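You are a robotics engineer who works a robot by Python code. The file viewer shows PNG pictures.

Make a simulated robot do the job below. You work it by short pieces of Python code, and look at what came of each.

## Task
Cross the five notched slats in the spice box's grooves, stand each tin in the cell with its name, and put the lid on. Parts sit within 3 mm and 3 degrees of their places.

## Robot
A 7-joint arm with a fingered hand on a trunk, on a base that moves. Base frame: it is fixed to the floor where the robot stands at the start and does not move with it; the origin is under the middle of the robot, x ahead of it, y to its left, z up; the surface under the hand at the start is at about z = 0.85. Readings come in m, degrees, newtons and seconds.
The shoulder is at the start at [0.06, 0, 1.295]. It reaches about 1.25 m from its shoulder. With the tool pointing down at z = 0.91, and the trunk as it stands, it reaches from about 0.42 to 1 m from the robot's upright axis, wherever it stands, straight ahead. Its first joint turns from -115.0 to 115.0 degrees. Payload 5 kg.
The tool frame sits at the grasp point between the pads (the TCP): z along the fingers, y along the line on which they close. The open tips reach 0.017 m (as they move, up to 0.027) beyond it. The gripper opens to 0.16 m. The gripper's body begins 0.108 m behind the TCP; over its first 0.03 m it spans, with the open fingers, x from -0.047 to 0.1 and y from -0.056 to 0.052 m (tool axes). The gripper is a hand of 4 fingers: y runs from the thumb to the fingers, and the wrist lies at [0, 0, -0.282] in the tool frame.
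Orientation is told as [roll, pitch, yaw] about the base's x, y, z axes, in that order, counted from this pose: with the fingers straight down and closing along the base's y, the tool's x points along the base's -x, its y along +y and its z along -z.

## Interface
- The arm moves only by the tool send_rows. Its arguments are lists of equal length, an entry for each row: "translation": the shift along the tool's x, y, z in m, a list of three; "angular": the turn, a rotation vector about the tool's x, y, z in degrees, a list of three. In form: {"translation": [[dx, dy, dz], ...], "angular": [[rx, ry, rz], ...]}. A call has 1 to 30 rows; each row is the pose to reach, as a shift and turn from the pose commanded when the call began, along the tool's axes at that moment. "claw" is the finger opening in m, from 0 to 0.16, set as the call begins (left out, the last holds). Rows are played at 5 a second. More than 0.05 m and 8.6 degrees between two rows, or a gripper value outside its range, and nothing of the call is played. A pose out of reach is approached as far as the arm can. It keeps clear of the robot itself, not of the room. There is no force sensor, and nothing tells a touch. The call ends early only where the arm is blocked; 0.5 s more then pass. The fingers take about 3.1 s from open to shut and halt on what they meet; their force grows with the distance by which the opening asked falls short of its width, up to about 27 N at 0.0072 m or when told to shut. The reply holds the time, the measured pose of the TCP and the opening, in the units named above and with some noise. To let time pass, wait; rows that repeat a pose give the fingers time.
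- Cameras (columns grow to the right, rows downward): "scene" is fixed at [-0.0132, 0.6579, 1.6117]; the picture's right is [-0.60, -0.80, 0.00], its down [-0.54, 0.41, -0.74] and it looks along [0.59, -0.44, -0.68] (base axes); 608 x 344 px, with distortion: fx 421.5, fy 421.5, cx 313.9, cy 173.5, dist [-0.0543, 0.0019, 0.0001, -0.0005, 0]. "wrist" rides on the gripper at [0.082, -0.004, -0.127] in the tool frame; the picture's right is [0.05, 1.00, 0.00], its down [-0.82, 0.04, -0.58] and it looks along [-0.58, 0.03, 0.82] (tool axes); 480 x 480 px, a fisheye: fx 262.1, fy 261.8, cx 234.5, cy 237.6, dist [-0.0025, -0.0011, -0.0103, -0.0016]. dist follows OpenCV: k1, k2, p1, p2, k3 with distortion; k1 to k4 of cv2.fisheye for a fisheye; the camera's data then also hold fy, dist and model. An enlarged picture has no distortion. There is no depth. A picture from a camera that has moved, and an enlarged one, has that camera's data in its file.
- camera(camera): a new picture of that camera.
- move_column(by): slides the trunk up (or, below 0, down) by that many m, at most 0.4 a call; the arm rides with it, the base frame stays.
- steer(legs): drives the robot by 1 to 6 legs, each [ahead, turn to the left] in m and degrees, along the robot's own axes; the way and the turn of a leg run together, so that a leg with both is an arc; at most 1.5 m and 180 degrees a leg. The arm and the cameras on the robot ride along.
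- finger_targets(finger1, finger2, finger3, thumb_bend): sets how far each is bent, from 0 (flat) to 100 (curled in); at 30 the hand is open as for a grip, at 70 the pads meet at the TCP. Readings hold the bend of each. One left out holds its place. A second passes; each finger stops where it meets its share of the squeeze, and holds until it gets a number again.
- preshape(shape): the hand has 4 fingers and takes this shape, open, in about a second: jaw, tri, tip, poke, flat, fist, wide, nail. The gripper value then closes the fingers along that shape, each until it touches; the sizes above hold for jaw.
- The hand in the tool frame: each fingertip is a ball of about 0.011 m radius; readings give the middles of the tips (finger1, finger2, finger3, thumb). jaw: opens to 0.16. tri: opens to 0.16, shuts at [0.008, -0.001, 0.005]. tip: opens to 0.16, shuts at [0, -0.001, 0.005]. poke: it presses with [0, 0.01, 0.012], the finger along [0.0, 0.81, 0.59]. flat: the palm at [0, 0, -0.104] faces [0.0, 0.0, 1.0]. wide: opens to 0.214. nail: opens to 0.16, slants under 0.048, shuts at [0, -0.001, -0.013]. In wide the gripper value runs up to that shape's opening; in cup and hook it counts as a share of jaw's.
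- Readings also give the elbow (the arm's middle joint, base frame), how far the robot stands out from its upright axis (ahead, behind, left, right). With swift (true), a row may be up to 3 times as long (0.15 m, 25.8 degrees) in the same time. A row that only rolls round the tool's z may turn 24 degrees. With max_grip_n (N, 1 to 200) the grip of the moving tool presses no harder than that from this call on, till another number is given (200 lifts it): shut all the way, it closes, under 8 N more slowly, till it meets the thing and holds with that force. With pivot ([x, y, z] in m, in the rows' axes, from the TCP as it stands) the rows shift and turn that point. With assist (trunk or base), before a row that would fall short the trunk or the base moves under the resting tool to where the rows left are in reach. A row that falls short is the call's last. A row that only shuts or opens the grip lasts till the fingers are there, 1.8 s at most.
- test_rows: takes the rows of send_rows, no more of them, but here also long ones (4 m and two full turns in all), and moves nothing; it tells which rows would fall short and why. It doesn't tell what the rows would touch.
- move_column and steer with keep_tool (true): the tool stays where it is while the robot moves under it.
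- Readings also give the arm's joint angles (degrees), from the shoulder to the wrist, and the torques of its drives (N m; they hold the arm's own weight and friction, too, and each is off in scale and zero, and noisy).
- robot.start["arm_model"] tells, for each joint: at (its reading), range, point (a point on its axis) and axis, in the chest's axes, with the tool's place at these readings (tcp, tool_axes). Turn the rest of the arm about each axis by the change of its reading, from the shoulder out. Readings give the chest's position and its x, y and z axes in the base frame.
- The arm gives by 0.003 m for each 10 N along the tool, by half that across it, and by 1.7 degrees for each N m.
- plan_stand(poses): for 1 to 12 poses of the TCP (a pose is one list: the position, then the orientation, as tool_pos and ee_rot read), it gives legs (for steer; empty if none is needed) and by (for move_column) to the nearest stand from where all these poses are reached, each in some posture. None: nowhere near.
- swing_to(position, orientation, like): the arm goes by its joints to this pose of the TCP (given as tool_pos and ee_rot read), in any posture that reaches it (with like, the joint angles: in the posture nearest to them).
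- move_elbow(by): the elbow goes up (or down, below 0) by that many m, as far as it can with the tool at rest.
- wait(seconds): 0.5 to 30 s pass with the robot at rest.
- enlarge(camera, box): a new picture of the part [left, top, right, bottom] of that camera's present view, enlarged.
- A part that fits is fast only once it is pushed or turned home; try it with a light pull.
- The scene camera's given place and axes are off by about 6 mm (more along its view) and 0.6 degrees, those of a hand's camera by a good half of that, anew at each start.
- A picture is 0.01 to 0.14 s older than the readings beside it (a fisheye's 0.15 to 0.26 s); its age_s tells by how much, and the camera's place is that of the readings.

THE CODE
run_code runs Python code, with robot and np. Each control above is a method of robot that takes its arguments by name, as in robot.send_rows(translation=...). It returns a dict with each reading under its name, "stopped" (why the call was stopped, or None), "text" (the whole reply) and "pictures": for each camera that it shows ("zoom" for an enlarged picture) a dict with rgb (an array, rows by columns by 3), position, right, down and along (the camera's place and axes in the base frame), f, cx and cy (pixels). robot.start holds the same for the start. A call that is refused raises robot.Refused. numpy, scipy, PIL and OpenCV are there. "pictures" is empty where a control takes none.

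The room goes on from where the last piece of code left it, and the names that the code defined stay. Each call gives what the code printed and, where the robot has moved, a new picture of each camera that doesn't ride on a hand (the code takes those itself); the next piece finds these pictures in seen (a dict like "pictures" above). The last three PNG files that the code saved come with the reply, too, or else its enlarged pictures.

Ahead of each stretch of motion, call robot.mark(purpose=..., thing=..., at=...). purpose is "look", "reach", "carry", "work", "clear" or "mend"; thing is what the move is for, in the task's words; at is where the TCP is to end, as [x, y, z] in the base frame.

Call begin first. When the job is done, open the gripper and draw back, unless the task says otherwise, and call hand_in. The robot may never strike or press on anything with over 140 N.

Request:
begin()

```text
The code runs in /workdir/runs/start0.
clock: 0.0
tool_pos: [0.6357, -0.0551, 1.1094]
ee_rot: [0.1, 0.0, 0.0]
finger_gap: 0.1602
shape: jaw
bend: [30.0, 30.0, 30.0, 30.0]
fingertips: [[0.0303, 0.0899, 0.0076], [0.0005, 0.0899, 0.0069], [-0.0301, 0.0893, 0.0068], [0.0, -0.0922, 0.0039]]
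joint angles: [23.7, 27.7, 22.2, 115.5, -15.9, 39.7, -81.5]
joint torques: [1.84, -31.97, 4.41, -10.49, -0.18, 0.48, 0.01]
elbow: [0.3111, -0.0901, 1.7169]
trunk travel left (down, up): [-0.65, 0.34]
robot x, y, heading: [0.0013, 0.0045, -0.0]
stands out: [0.696, 0.31, 0.35, 0.35]
chest position: [-0.0, 0.0005, 1.2952]
chest axes: [[1.0, 0.0, -0.0001], [0.0, 1.0, 0.0], [0.0001, 0.0, 1.0]]
at 0 s; pictures: scene
```

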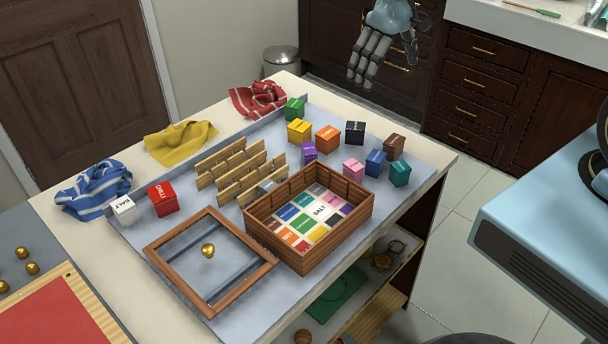

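```python
import json
from PIL import Image
print({k:(v if k not in('pictures',) else None) for k,v in robot.start.items()})
r=robot.camera(camera='wrist')
print(r['text'])
p=r['pictures']['wrist']
print({k:v for k,v in p.items() if k!='rgb'})
Image.fromarray(p['rgb']).resize((960,960),Image.LANCZOS).save('w0.png')
r=robot.enlarge(camera='scene',box=[230,150,390,280])
print(r['text'])
p=r['pictures']['zoom']
print({k:v for k,v in p.items() if k!='rgb'},p['rgb'].shape)
Image.fromarray(p['rgb']).save('z1.png')
r=robot.enlarge(camera='scene',box=[180,120,310,220])
p=r['pictures']['zoom']
Image.fromarray(p['rgb']).save('z2.png')
```

```text
{'stopped': None, 'text': 'clock: 0.0\ntool_pos: [0.6357, -0.0551, 1.1094]\nee_rot: [0.1, 0.0, 0.0]\nfinger_gap: 0.1602\nshape: jaw\nbend: [30.0, 30.0, 30.0, 30.0]\nfingertips: [[0.0303, 0.0899, 0.0076], [0.0005, 0.0899, 0.0069], [-0.0301, 0.0893, 0.0068], [0.0, -0.0922, 0.0039]]\njoint angles: [23.7, 27.7, 22.2, 115.5, -15.9, 39.7, -81.5]\njoint torques: [1.84, -31.97, 4.41, -10.49, -0.18, 0.48, 0.01]\nelbow: [0.3111, -0.0901, 1.7169]\ntrunk travel left (down, up): [-0.65, 0.34]\nrobot x, y, heading: [0.0013, 0.0045, -0.0]\nstands out: [0.696, 0.31, 0.35, 0.35]\nchest position: [-0.0, 0.0005, 1.2952]\nchest axes: [[1.0, 0.0, -0.0001], [0.0, 1.0, 0.0], [0.0001, 0.0, 1.0]]', 'clock': 0.0, 'tool_pos': [0.6357, -0.0551, 1.1094], 'ee_rot': [0.1, 0.0, 0.0], 'finger_gap': 0.1602, 'shape': 'jaw', 'bend': [30.0, 30.0, 30.0, 30.0], 'fingertips': [[0.0303, 0.0899, 0.0076], [0.0005, 0.0899, 0.0069], [-0.0301, 0.0893, 0.0068], [0.0, -0.0922, 0.0039]], 'joint angles': [23.7, 27.7, 22.2, 115.5, -15.9, 39.7, -81.5], 'joint torques': [1.84, -31.97, 4.41, -10.49, -0.18, 0.48, 0.01], 'elbow': [0.3111, -0.0901, 1.7169], 'trunk travel left (down, up)': [-0.65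, 0.34], 'robot x, y, heading': [0.0013, 0.0045, -0.0], 'stands out': [0.696, 0.31, 0.35, 0.35], 'chest position': [-0.0, 0.0005, 1.2952], 'chest axes': [[1.0, 0.0, -0.0001], [0.0, 1.0, 0.0], [0.0001, 0.0, 1.0]], 'pictures': None, 'arm_model': {'at': [23.69, 27.7, 22.19, 115.49, -15.88, 39.67, -81.49], 'range': [[-112.0, 112.0], [-18.0, 155.0], [-147.0, 147.0], [2.0, 147.0], [-164.0, 164.0], [-115.0, 115.0], [-172.0, 172.0]], 'point': [[0.0599, 0.0, -0.0999], [0.0599, 0.0, 0.0001], [0.1236, -0.028, 0.1327], [0.3113, -0.0925, 0.4235], [0.4378, -0.0855, 0.3366], [0.6357, -0.0556, 0.0954], [0.6357, -0.0556, 0.0254]], 'axis': [[0.0001, 0.0, -1.0], [0.4017, 0.9158, 0.0001], [0.4256, -0.1868, 0.8854], [0.0657, 0.9823, 0.1756], [0.6315, 0.0953, -0.7695], [-0.1481, 0.989, 0.0009], [0.0003, 0.0009, -1.0]], 'slides': [False, False, False, False, False, False, False], 'tcp': [0.6358, -0.0554, -0.1863], 'tool_axes': [[-1.0, -0.0001, -0.0003], [-0.0001, 1.0, 0.0009], [0.0003, 0.0009, -1.0]]}}
taken
{'position': array([ 0.5538, -0.0585,  1.2353]), 'right': array([-0.0527,  0.9987,  0.0011]), 'down': array([0.8157, 0.0425, 0.5768]), 'along': array([ 0.576 ,  0.0313, -0.8169]), 'f': 262.1, 'cx': 234.5, 'cy': 237.6, 'fy': 261.8, 'dist': array([-0.0025, -0.0011, -0.0103, -0.0016]), 'model': 'fisheye', 'age_s': 0.205}
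2.65 times; it has an f, cx and cy of its own
{'position': array([-0.0132,  0.6579,  1.6117]), 'right': array([-0.604, -0.797,  0.   ]), 'down': array([-0.5399,  0.4092, -0.7356]), 'along': array([ 0.5863, -0.4443, -0.6774]), 'f': 1115.6, 'cx': 314.2, 'cy': 62.1, 'age_s': 0.097} (346, 608, 3)
at 0 s; pictures: w0.png, z1.png, z2.png
```

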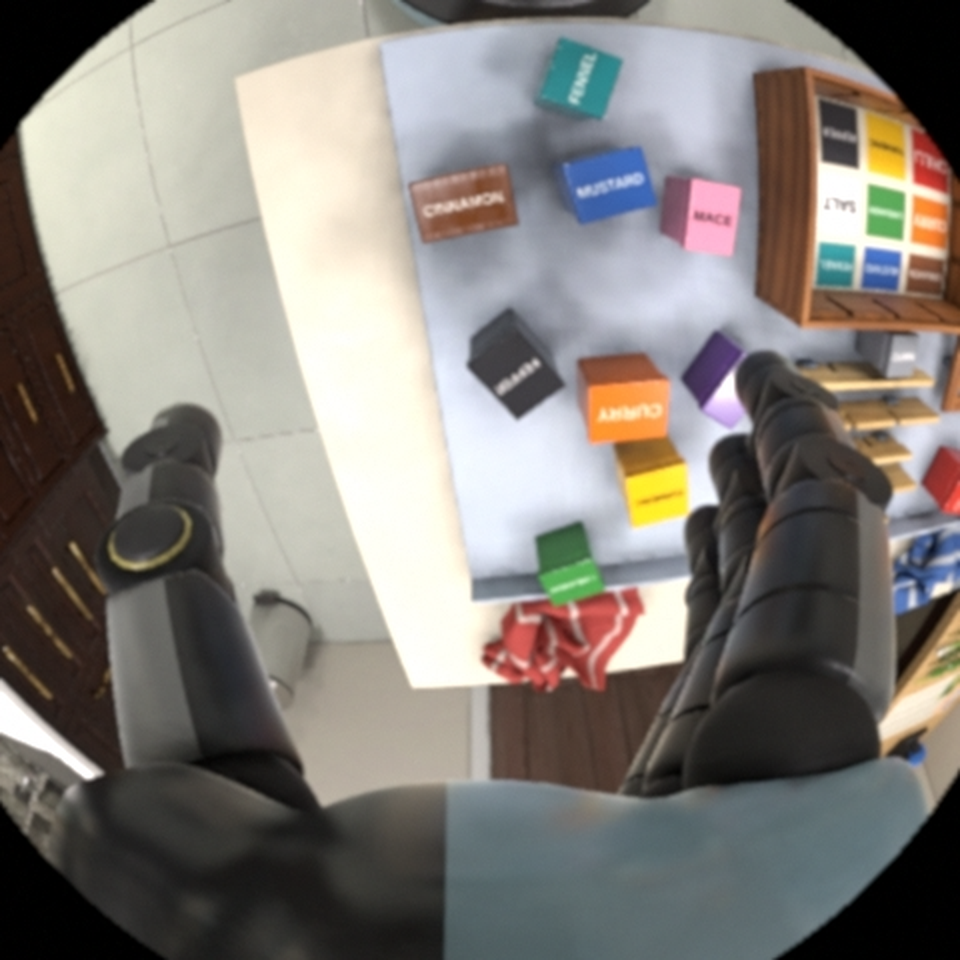

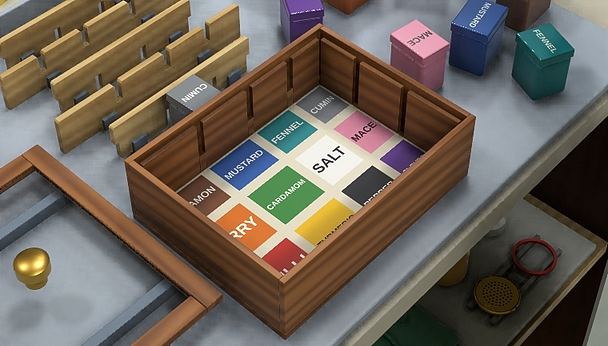

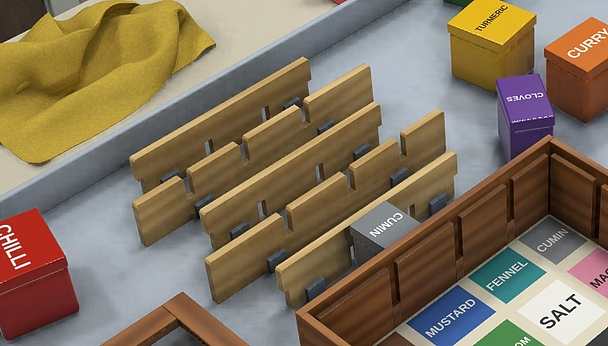

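```python
import cv2, pickle
from scipy.spatial.transform import Rotation as Rot
np.set_printoptions(precision=4,suppress=True,linewidth=160)
Z={}
def zoom(name,box,cam='scene',up=2):
    r=robot.enlarge(camera=cam,box=box)
    p=r['pictures']['zoom']; Z[name]=p
    im=Image.fromarray(p['rgb'])
    im=im.resize((im.width*up,im.height*up),Image.LANCZOS); im.save(name+'.png')
    print(name,p['rgb'].shape,p['f'],p['cx'],p['cy'],r['text'])
    return p
W0=robot.camera(camera='wrist')['pictures']['wrist']
S0=robot.camera(camera='scene')['pictures']['scene']
zoom('sl',[188,132,298,212])
zoom('bx1',[238,155,380,240])
zoom('bx2',[238,195,380,280])
```

```text
sl (346, 608, 3) 1811.1 609.8 179.3 4.30 times; it has an f, cx and cy of its own
bx1 (346, 608, 3) 1708.0 323.7 75.1 4.05 times; it has an f, cx and cy of its own
bx2 (346, 608, 3) 1702.8 323.7 -87.1 4.04 times; it has an f, cx and cy of its own
at 0 s; pictures: sl.png, bx1.png, bx2.png
```

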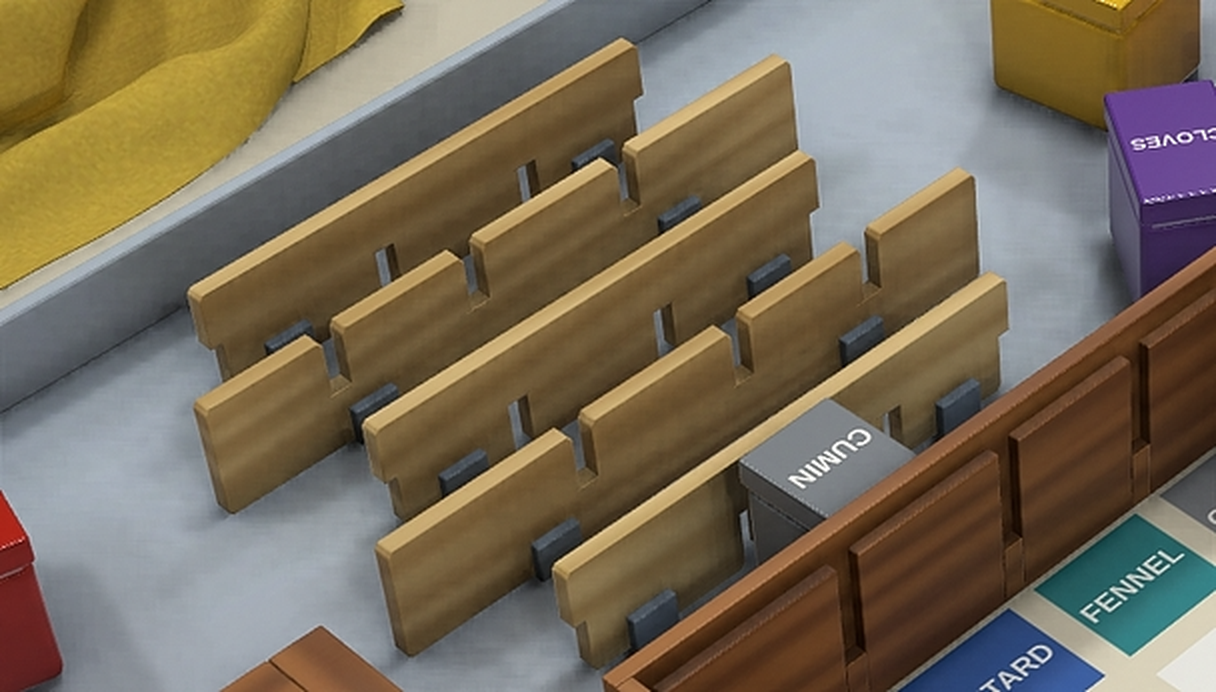

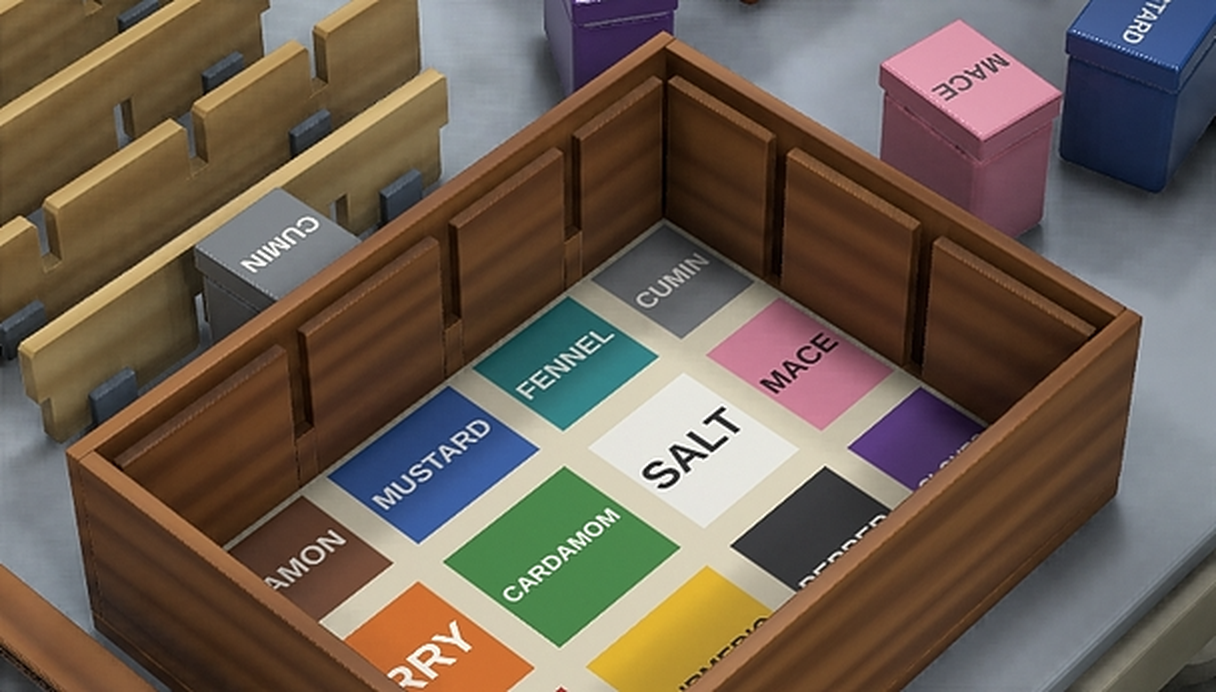

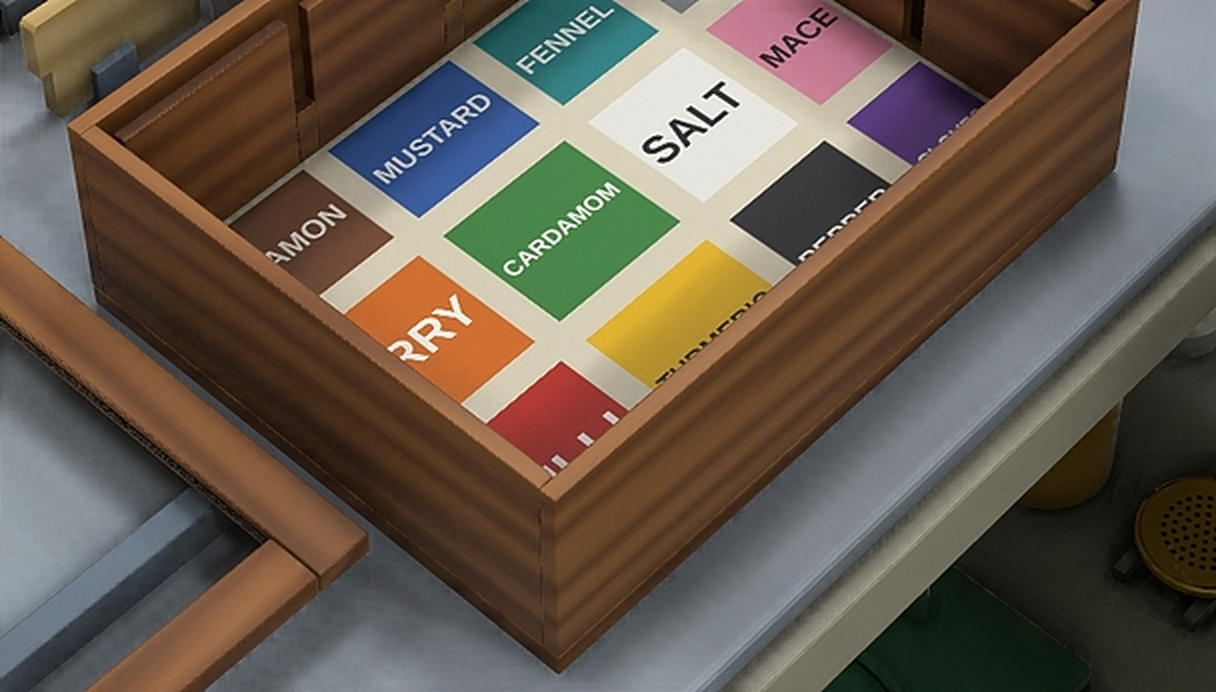

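```python
zoom('lid',[130,200,290,325])
zoom('tins1',[275,90,420,195])
zoom('tins2',[100,170,190,235])
```

```text
lid (346, 608, 3) 1141.4 589.6 -72.0 2.71 times; it has an f, cx and cy of its own
tins1 (346, 608, 3) 1379.6 193.0 274.8 3.27 times; it has an f, cx and cy of its own
tins2 (346, 608, 3) 2209.1 1198.9 18.5 5.24 times; it has an f, cx and cy of its own
at 0 s; pictures: lid.png, tins1.png, tins2.png
```

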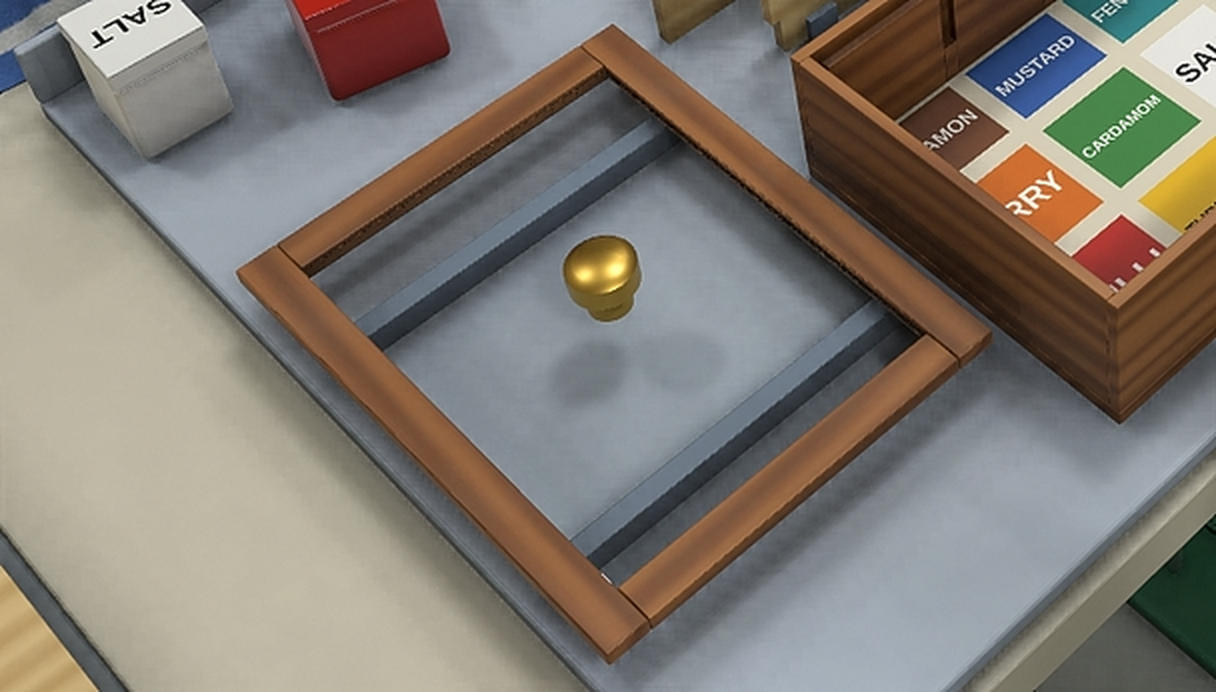

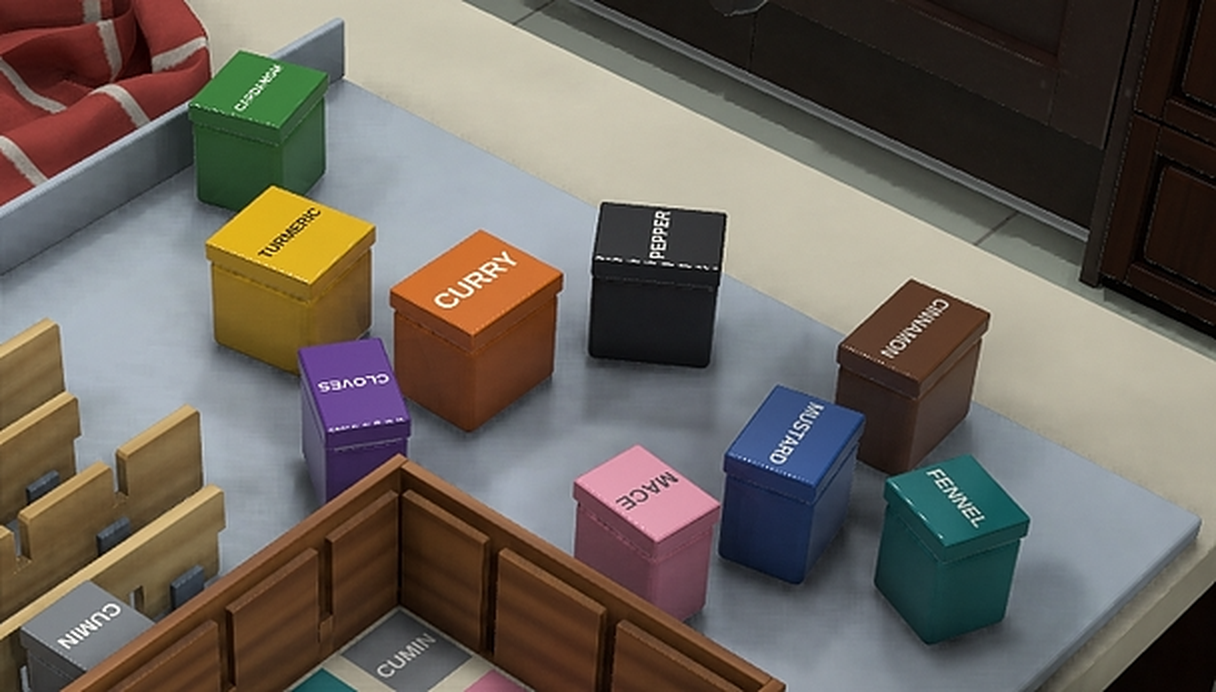

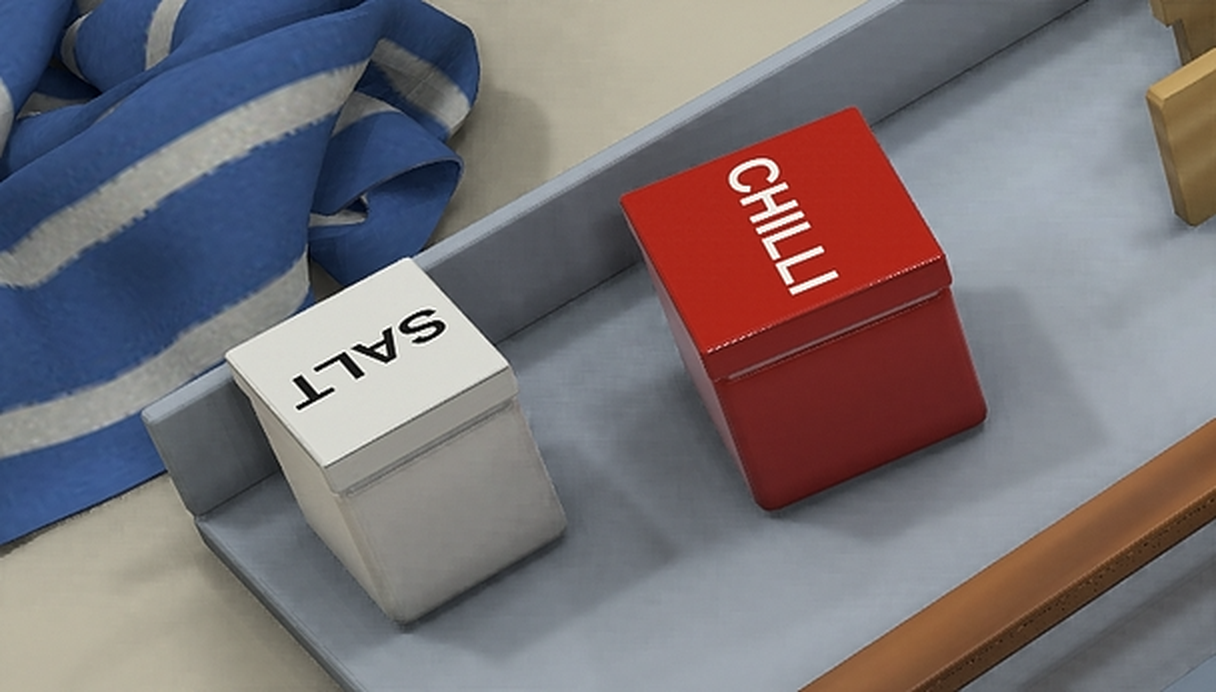

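```python
zoom('wbox',[370,20,480,180],cam='wrist')
zoom('wt1',[195,10,380,135],cam='wrist')
zoom('wt2',[225,140,385,310],cam='wrist')
for k in ['wbox','wt1','wt2']:
    print({a:b for a,b in Z[k].items() if a!='rgb'})
```

```text
wbox (480, 480, 3) 253.0 -62.7 542.2 0.97 times; it has an f, cx and cy of its own
wt1 (480, 480, 3) 415.1 87.3 633.6 1.58 times; it has an f, cx and cy of its own
wt2 (480, 480, 3) 624.9 36.9 278.5 2.38 times; it has an f, cx and cy of its own
{'position': array([ 0.5538, -0.0585,  1.2353]), 'right': array([-0.0527,  0.9987,  0.0011]), 'down': array([0.8157, 0.0425, 0.5768]), 'along': array([ 0.576 ,  0.0313, -0.8169]), 'f': 253.0, 'cx': -62.7, 'cy': 542.2, 'age_s': 0.205}
{'position': array([ 0.5538, -0.0585,  1.2353]), 'right': array([-0.0527,  0.9987,  0.0011]), 'down': array([0.8157, 0.0425, 0.5768]), 'along': array([ 0.576 ,  0.0313, -0.8169]), 'f': 415.1, 'cx': 87.3, 'cy': 633.6, 'age_s': 0.205}
{'position': array([ 0.5538, -0.0585,  1.2353]), 'right': array([-0.0527,  0.9987,  0.0011]), 'down': array([0.8157, 0.0425, 0.5768]), 'along': array([ 0.576 ,  0.0313, -0.8169]), 'f': 624.9, 'cx': 36.9, 'cy': 278.5, 'age_s': 0.205}
at 0 s; pictures: wbox.png, wt1.png, wt2.png
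```

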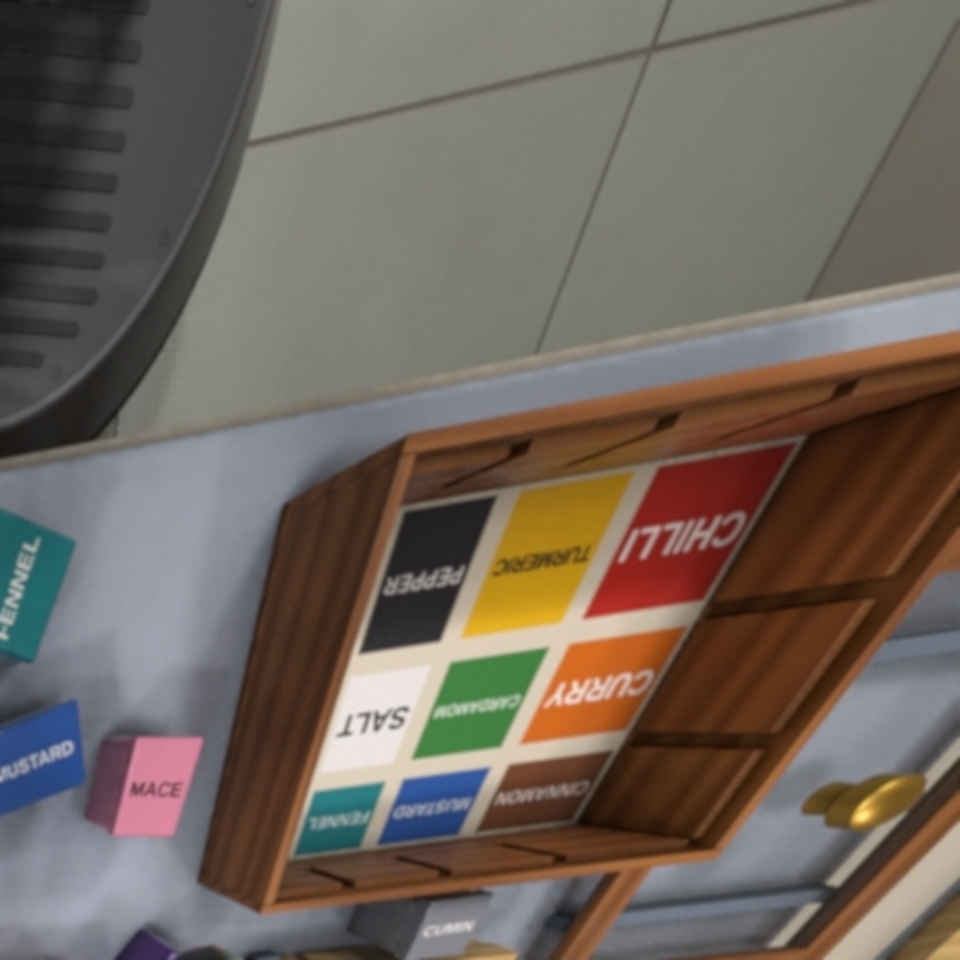

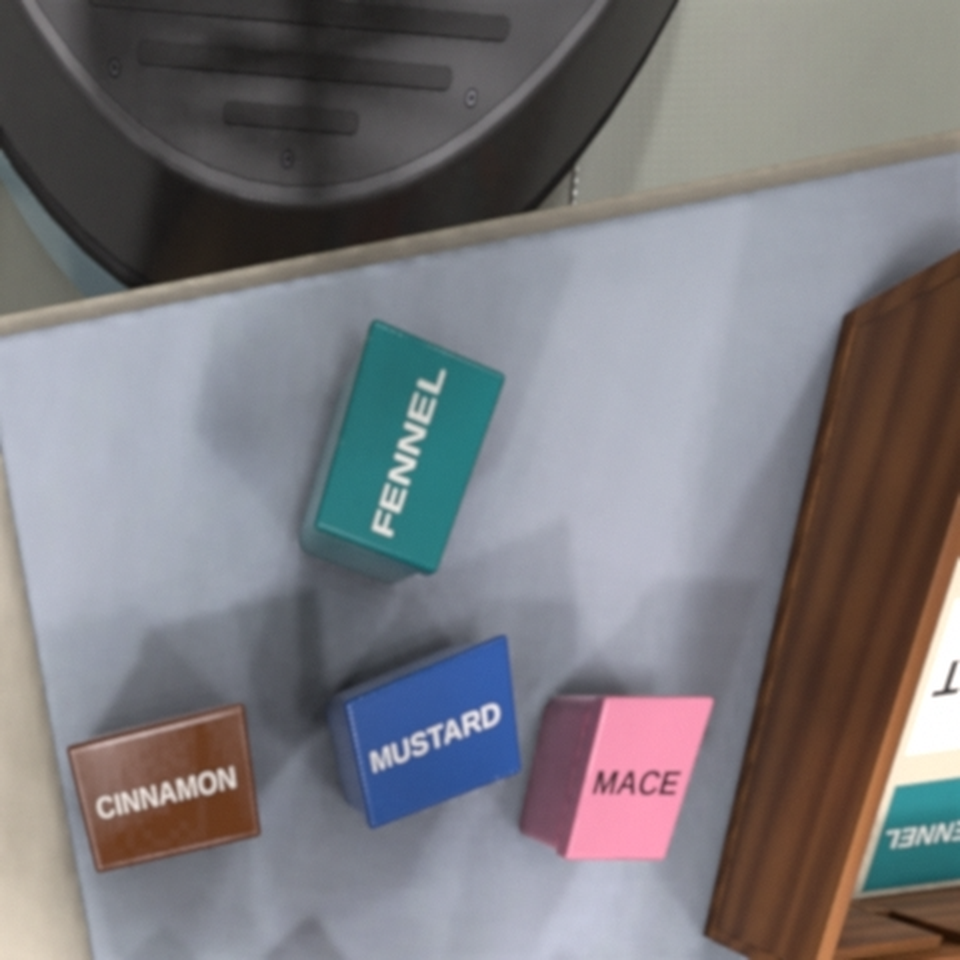

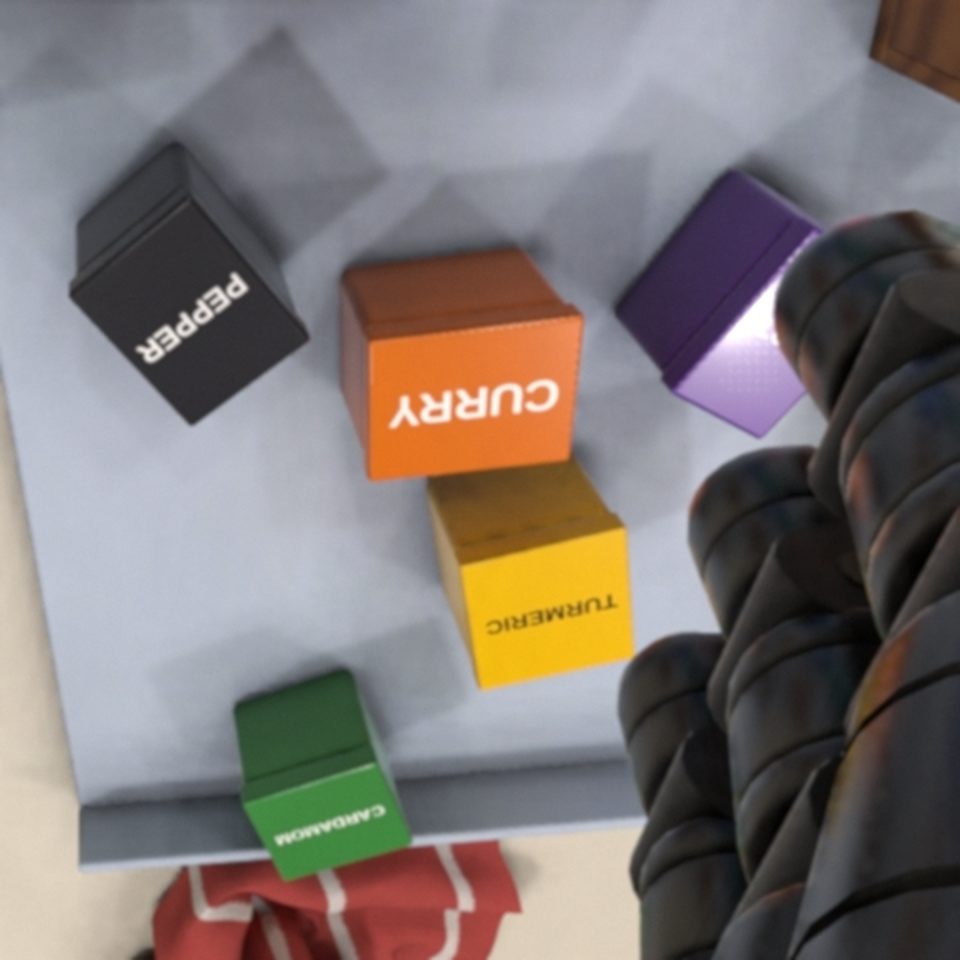

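```python
from scipy.optimize import least_squares
def Rc(p):
    M=np.array([p['right'],p['down'],p['along']],float).T
    U,_,Vt=np.linalg.svd(M); return U@Vt
def dirc(p,u,v):
    x=(u-p['cx'])/p['f']; y=(v-p['cy'])/p.get('fy',p['f'])
    if p.get('model')=='fisheye':
        td=np.hypot(x,y); t=td; k=p['dist']
        for i in range(20):
            t=td/(1+k[0]*t**2+k[1]*t**4+k[2]*t**6+k[3]*t**8)
        d=np.array([x/td*np.sin(t),y/td*np.sin(t),np.cos(t)])
    elif 'dist' in p:
        q=cv2.undistortPoints(np.array([[[u,v]]],float),np.array([[p['f'],0,p['cx']],[0,p.get('fy',p['f']),p['cy']],[0,0,1]]),np.array(p['dist']))[0,0]
        d=np.array([q[0],q[1],1])
    else: d=np.array([x,y,1.])
    return d/np.linalg.norm(d)
def dn(uv,up=2): return (np.array(uv,float)+0.5)/up-0.5
def ray(p,uv,up=2):
    u,v=dn(uv,up); return np.array(p['position'],float),Rc(p)@dirc(p,u,v)
def onz(p,uv,z,up=2):
    o,d=ray(p,uv,up); return o+d*(z-o[2])/d[2]
def tri(rays):
    A=np.zeros((3,3));b=np.zeros(3)
    for o,d in rays:
        M=np.eye(3)-np.outer(d,d);A+=M;b+=M@o
    X=np.linalg.solve(A,b)
    return X,[np.linalg.norm(np.cross(X-o,d)) for o,d in rays]
sc={'FENNEL':[(970,454),(1030,519),(943,547),(884,480)],
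'MUSTARD':[(778,385),(866,416),(812,484),(724,452)],
'MACE':[(637,445),(720,506),(655,542),(573,482)],
'CINNAMON':[(912,280),(991,313),(917,380),(837,347)],
'PEPPER':[(600,201),(727,211),(721,269),(592,257)],
'CURRY':[(481,229),(564,273),(476,334),(389,289)],
'TURMERIC':[(273,185),(376,225),(311,286),(206,244)],
'CLOVES':[(299,346),(381,338),(411,420),(327,431)],
'CARDAMOM':[(240,51),(328,72),(279,127),(189,102)]}
wr={'FENNEL':('wt1',[(375,320),(505,374),(434,573),(314,526)]),
'MUSTARD':('wt1',[(506,634),(521,770),(371,828),(349,700)]),
'MACE':('wt1',[(605,697),(714,697),(664,858),(566,858)]),
'CINNAMON':('wt1',[(68,748),(243,704),(260,834),(98,872)]),
'PEPPER':('wt2',[(190,197),(309,339),(192,425),(70,294)]),
'CURRY':('wt2',[(369,341),(583,315),(569,461),(369,480)]),
'TURMERIC':('wt2',[(462,564),(626,527),(633,657),(482,688)]),
'CARDAMOM':('wt2',[(245,800),(376,762),(412,843),(285,880)])}
pairs=[]
for n,(z,pts) in wr.items():
    A=[onz(Z['tins1'],q,0.91) for q in sc[n]]
    B=[onz(Z[z],q,0.91) for q in pts]
    A=np.array(A);B=np.array(B)
    for i in range(4):
        j=np.argmin(np.linalg.norm((B-B.mean(0))-(A[i]-A.mean(0)),axis=1))
        X,e=tri([ray(Z['tins1'],sc[n][i]),ray(Z[z],pts[j])])
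        pairs.append((n,('tins1',sc[n][i]),(z,pts[j])))
        print(n,X,np.array(e)*1000)
for a,b in [(('bx1',(666,31)),('wbox',(262,912))),(('bx1',(1141,318)),('wbox',(405,436))),(('bx1',(66,451)),('wbox',(718,857))),(('bx1',(1116,494)),('wbox',(285,505))),
  (('bx1',(564,466)),('wbox',(414,759))),(('bx1',(680,547)),('wbox',(447,663))),(('bx1',(558,647)),('wbox',(548,649))),(('bx1',(444,562)),('wbox',(507,745)))]:
    X,e=tri([ray(Z[a[0]],a[1]),ray(Z[b[0]],b[1])]);print(X,np.array(e)*1000)
```

```text
FENNEL [ 0.5097 -0.0213  0.9026] [4.6936 4.6936]
FENNEL [ 0.4677 -0.0109  0.9034] [4.2464 4.2464]
FENNEL [0.4762 0.0272 0.9041] [3.9579 3.9579]
FENNEL [0.5187 0.0171 0.9036] [4.6456 4.6456]
MUSTARD [0.5876 0.0102 0.9045] [5.8465 5.8465]
MUSTARD [ 0.5513 -0.0039  0.9043] [5.4844 5.4844]
MUSTARD [0.5323 0.0427 0.9059] [4.5914 4.5914]
MUSTARD [0.5676 0.0575 0.9068] [5.4077 5.4077]
MACE [0.5929 0.0813 0.9066] [6.1097 6.1097]
MACE [0.546  0.0793 0.9055] [5.5123 5.5123]
MACE [0.5442 0.1139 0.9073] [5.3874 5.3874]
MACE [0.5908 0.1159 0.9072] [6.2 6.2]
CINNAMON [ 0.6079 -0.0869  0.9003] [5.8316 5.8316]
CINNAMON [ 0.5704 -0.0969  0.8999] [4.9556 4.9556]
CINNAMON [ 0.5551 -0.038   0.9029] [4.461 4.461]
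CINNAMON [ 0.5924 -0.0283  0.902 ] [5.3123 5.3123]
PEPPER [ 0.7286 -0.0159  0.9065] [6.282 6.282]
PEPPER [ 0.6895 -0.0547  0.9057] [6.3563 6.3563]
PEPPER [ 0.6604 -0.0243  0.9053] [6.5754 6.5754]
PEPPER [0.699  0.0141 0.9068] [6.3522 6.3522]
CURRY [0.743  0.0396 0.9084] [6.8334 6.8334]
CURRY [0.698 0.031 0.907] [6.8886 6.8886]
CURRY [0.6859 0.0883 0.9092] [6.9759 6.9759]
CURRY [0.7323 0.0977 0.9094] [7.0783 7.0783]
TURMERIC [0.8212 0.0931 0.9111] [6.6716 6.6716]
TURMERIC [0.7713 0.0746 0.9099] [6.8113 6.8113]
TURMERIC [0.7545 0.122  0.9093] [7.3586 7.3586]
TURMERIC [0.8053 0.1402 0.9099] [7.3108 7.3108]
CARDAMOM [0.9198 0.0413 0.9114] [7.2487 7.2487]
CARDAMOM [0.8786 0.0203 0.9117] [6.3779 6.3779]
CARDAMOM [0.8572 0.064  0.911 ] [6.9265 6.9265]
CARDAMOM [0.8973 0.0854 0.9118] [6.7122 6.7122]
[0.6257 0.1729 0.9288] [6.3867 6.3867]
[0.4455 0.1418 0.9258] [4.8689 4.8689]
[0.5829 0.4085 0.9312] [6.0605 6.0605]
[0.4454 0.1431 0.8527] [5.5111 5.5111]
[0.547  0.2709 0.8636] [6.2055 6.2055]
[0.5022 0.2618 0.8612] [5.558 5.558]
[0.4933 0.3122 0.8627] [6.0157 6.0157]
[0.537  0.3207 0.8652] [6.3698 6.3698]
at 0 s; pictures: none, as the robot has not moved
```

```python
zoom('hand',[330,0,440,100])
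zoom('wf',[330,150,470,330],cam='wrist')
zoom('wth',[30,170,150,300],cam='wrist')
```

```text
hand (346, 608, 3) 1421.6 60.7 594.0 3.37 times; it has an f, cx and cy of its own
wf (480, 480, 3) 455.1 -162.1 232.4 1.74 times; it has an f, cx and cy of its own
wth (480, 480, 3) 688.7 710.0 249.3 2.63 times; it has an f, cx and cy of its own
at 0 s; pictures: hand.png, wf.png, wth.png
```

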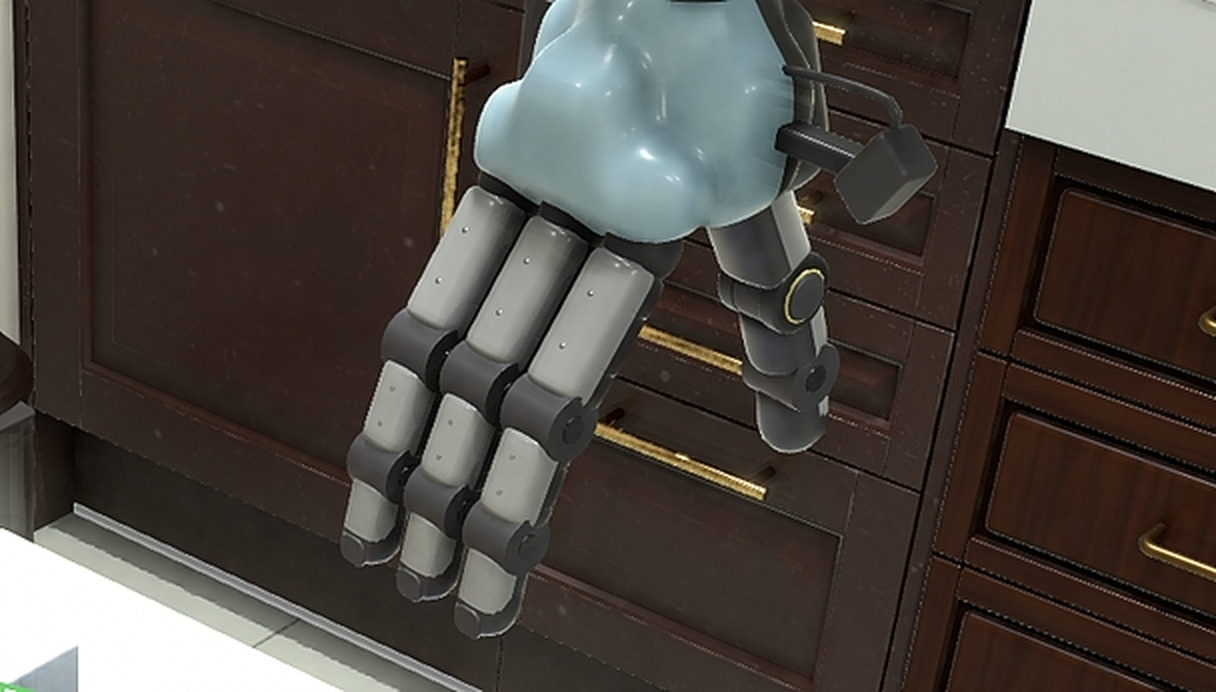

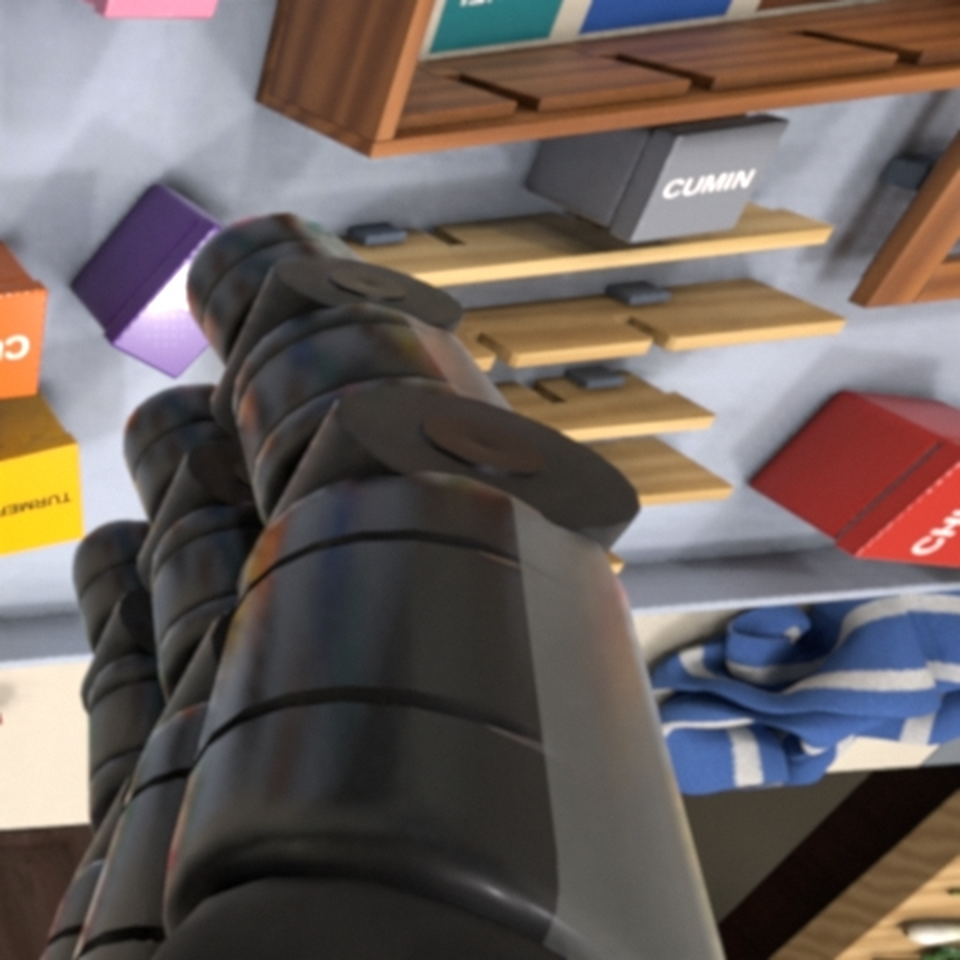

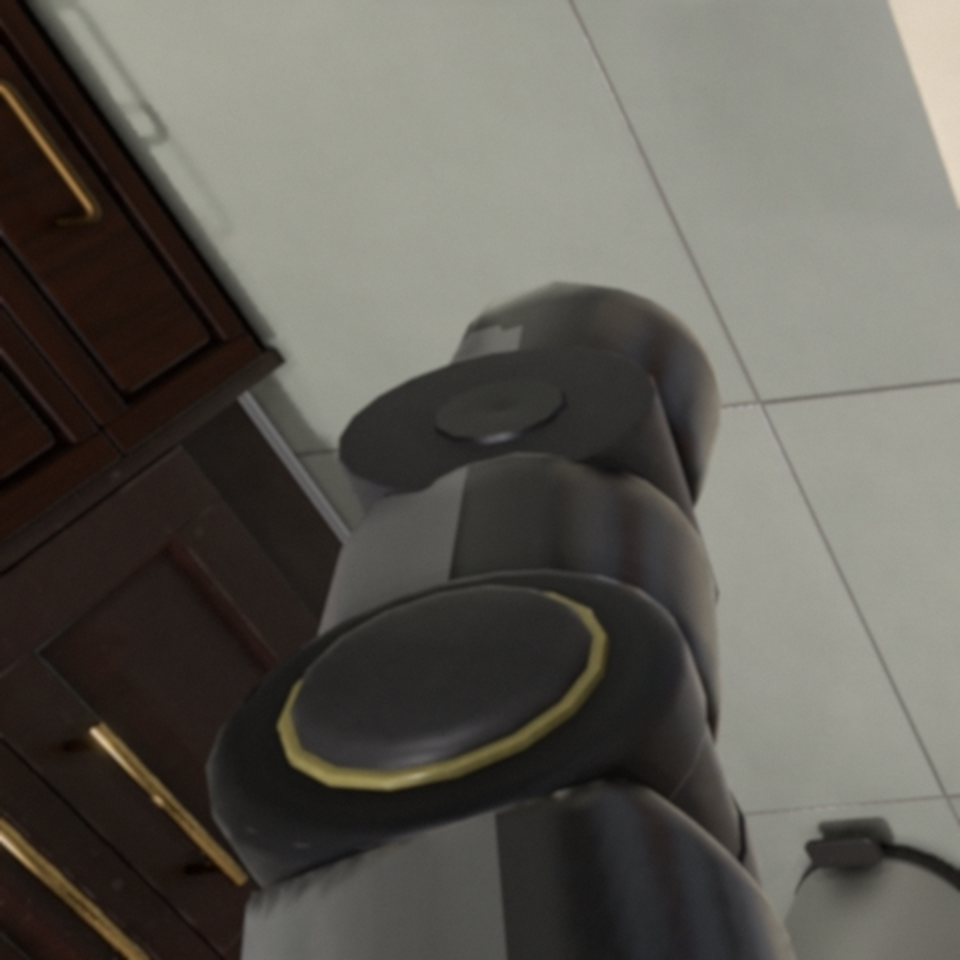

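```python
R0=np.diag([-1.,1,-1])
def Rtool(e): return Rot.from_euler('xyz',e,degrees=True).as_matrix()@R0
def eul(R): return Rot.from_matrix(R@R0.T).as_euler('xyz',degrees=True)
CAL={'scene':np.zeros(6),'wrist':np.zeros(6)}
def camkind(p): return 'scene' if np.linalg.norm(np.array(p['position'])-[-0.0132,0.6579,1.6117])<0.01 else 'wrist'
def pose(p,cal=None):
    cal=cal or CAL
    if '_R' not in p: p['_R']=Rc(p); p['_k']=camkind(p)
    c=cal[p['_k']]; R=p['_R']
    return np.array(p['position'])+R@c[:3], R@Rot.from_rotvec(c[3:]).as_matrix()
def proj(p,X,up=2,cal=None):
    o,R=pose(p,cal); Y=(np.atleast_2d(X)-o)@R
    if p.get('model')=='fisheye':
        r=np.hypot(Y[:,0],Y[:,1]); t=np.arctan2(r,Y[:,2]);k=p['dist']
        td=t*(1+k[0]*t**2+k[1]*t**4+k[2]*t**6+k[3]*t**8)
        x=Y[:,0]/r*td;y=Y[:,1]/r*td
    else:
        x=Y[:,0]/Y[:,2];y=Y[:,1]/Y[:,2]
        if 'dist' in p:
            k=p['dist'];r2=x*x+y*y;s=1+k[0]*r2+k[1]*r2*r2+k[4]*r2**3
            x,y=x*s+2*k[2]*x*y+k[3]*(r2+2*x*x),y*s+k[2]*(r2+2*y*y)+2*k[3]*x*y
    uv=np.stack([p['f']*x+p['cx'],p.get('fy',p['f'])*y+p['cy']],1)
    return (uv+0.5)*up-0.5
def ray(p,uv,up=2):
    u,v=dn(uv,up); o,R=pose(p); return o,R@dirc(p,u,v)
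st=robot.start
Rt=Rtool(st['ee_rot']); tips0=np.array(st['tool_pos'])+np.array([[0.03,0.091,0.006],[0,0.091,0.006],[-0.03,0.091,0.006],[0,-0.093,0.004]])@Rt.T
for k in ['hand','wf','wth']: print(k,proj(Z[k],tips0))
def rz(a):
    c,s=np.cos(a),np.sin(a);return np.array([[c,-s,0],[s,c,0],[0,0,1]])
def rect(c,yaw,a,b,z):
    return np.array([[a,b,0],[-a,b,0],[-a,-b,0],[a,-b,0]])/2@rz(yaw).T+[c[0],c[1],z]
def overlay(p,name,segs=[],pts=[],circles=[],up=2):
    im=cv2.resize(p['rgb'],None,fx=up,fy=up,interpolation=cv2.INTER_CUBIC).copy()
    for s in segs:
        col=s[2] if len(s)>2 else (255,0,255)
        P=proj(p,np.linspace(s[0],s[1],12),up)
        if np.abs(P).max()<1e4: cv2.polylines(im,[np.round(P*16).astype(np.int32)],False,col,1,cv2.LINE_AA,4)
    for X in pts:
        q=proj(p,X,up)[0]
        if np.abs(q).max()<1e4: cv2.circle(im,tuple(np.round(q*16).astype(int)),40,(0,255,255),1,cv2.LINE_AA,4)
    o,R=pose(p)
    for X,r in circles:
        d=X-o;D=np.linalg.norm(d);d=d/D;a=np.cross(d,[0.3,0.5,0.1]);a/=np.linalg.norm(a);b=np.cross(d,a)
        t=np.linspace(0,2*np.pi,60)[:,None]
        P=proj(p,X+r/np.sqrt(1-(r/D)**2)*(np.cos(t)*a+np.sin(t)*b),up)
        if np.abs(P).max()<1e4: cv2.polylines(im,[np.round(P*16).astype(np.int32)],False,(0,255,0),1,cv2.LINE_AA,4)
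    Image.fromarray(im).save(name+'.png')
for k in ['hand','wf','wth']: overlay(Z[k],'o_'+k,circles=[(t,0.011) for t in tips0])
```

```text
hand [[474.3732 567.3638]
 [416.713  532.2738]
 [361.044  498.3955]
 [780.2296 380.0301]]
wf [[ 268.5753  273.1926]
 [ 194.5674  435.4488]
 [ 135.1727  565.6667]
 [-891.3328  392.6761]]
wth [[2316.7866  208.3851]
 [2204.7908  453.9264]
 [2114.9092  650.9843]
 [ 561.5048  389.1987]]
at 0 s; pictures: o_hand.png, o_wf.png, o_wth.png
```

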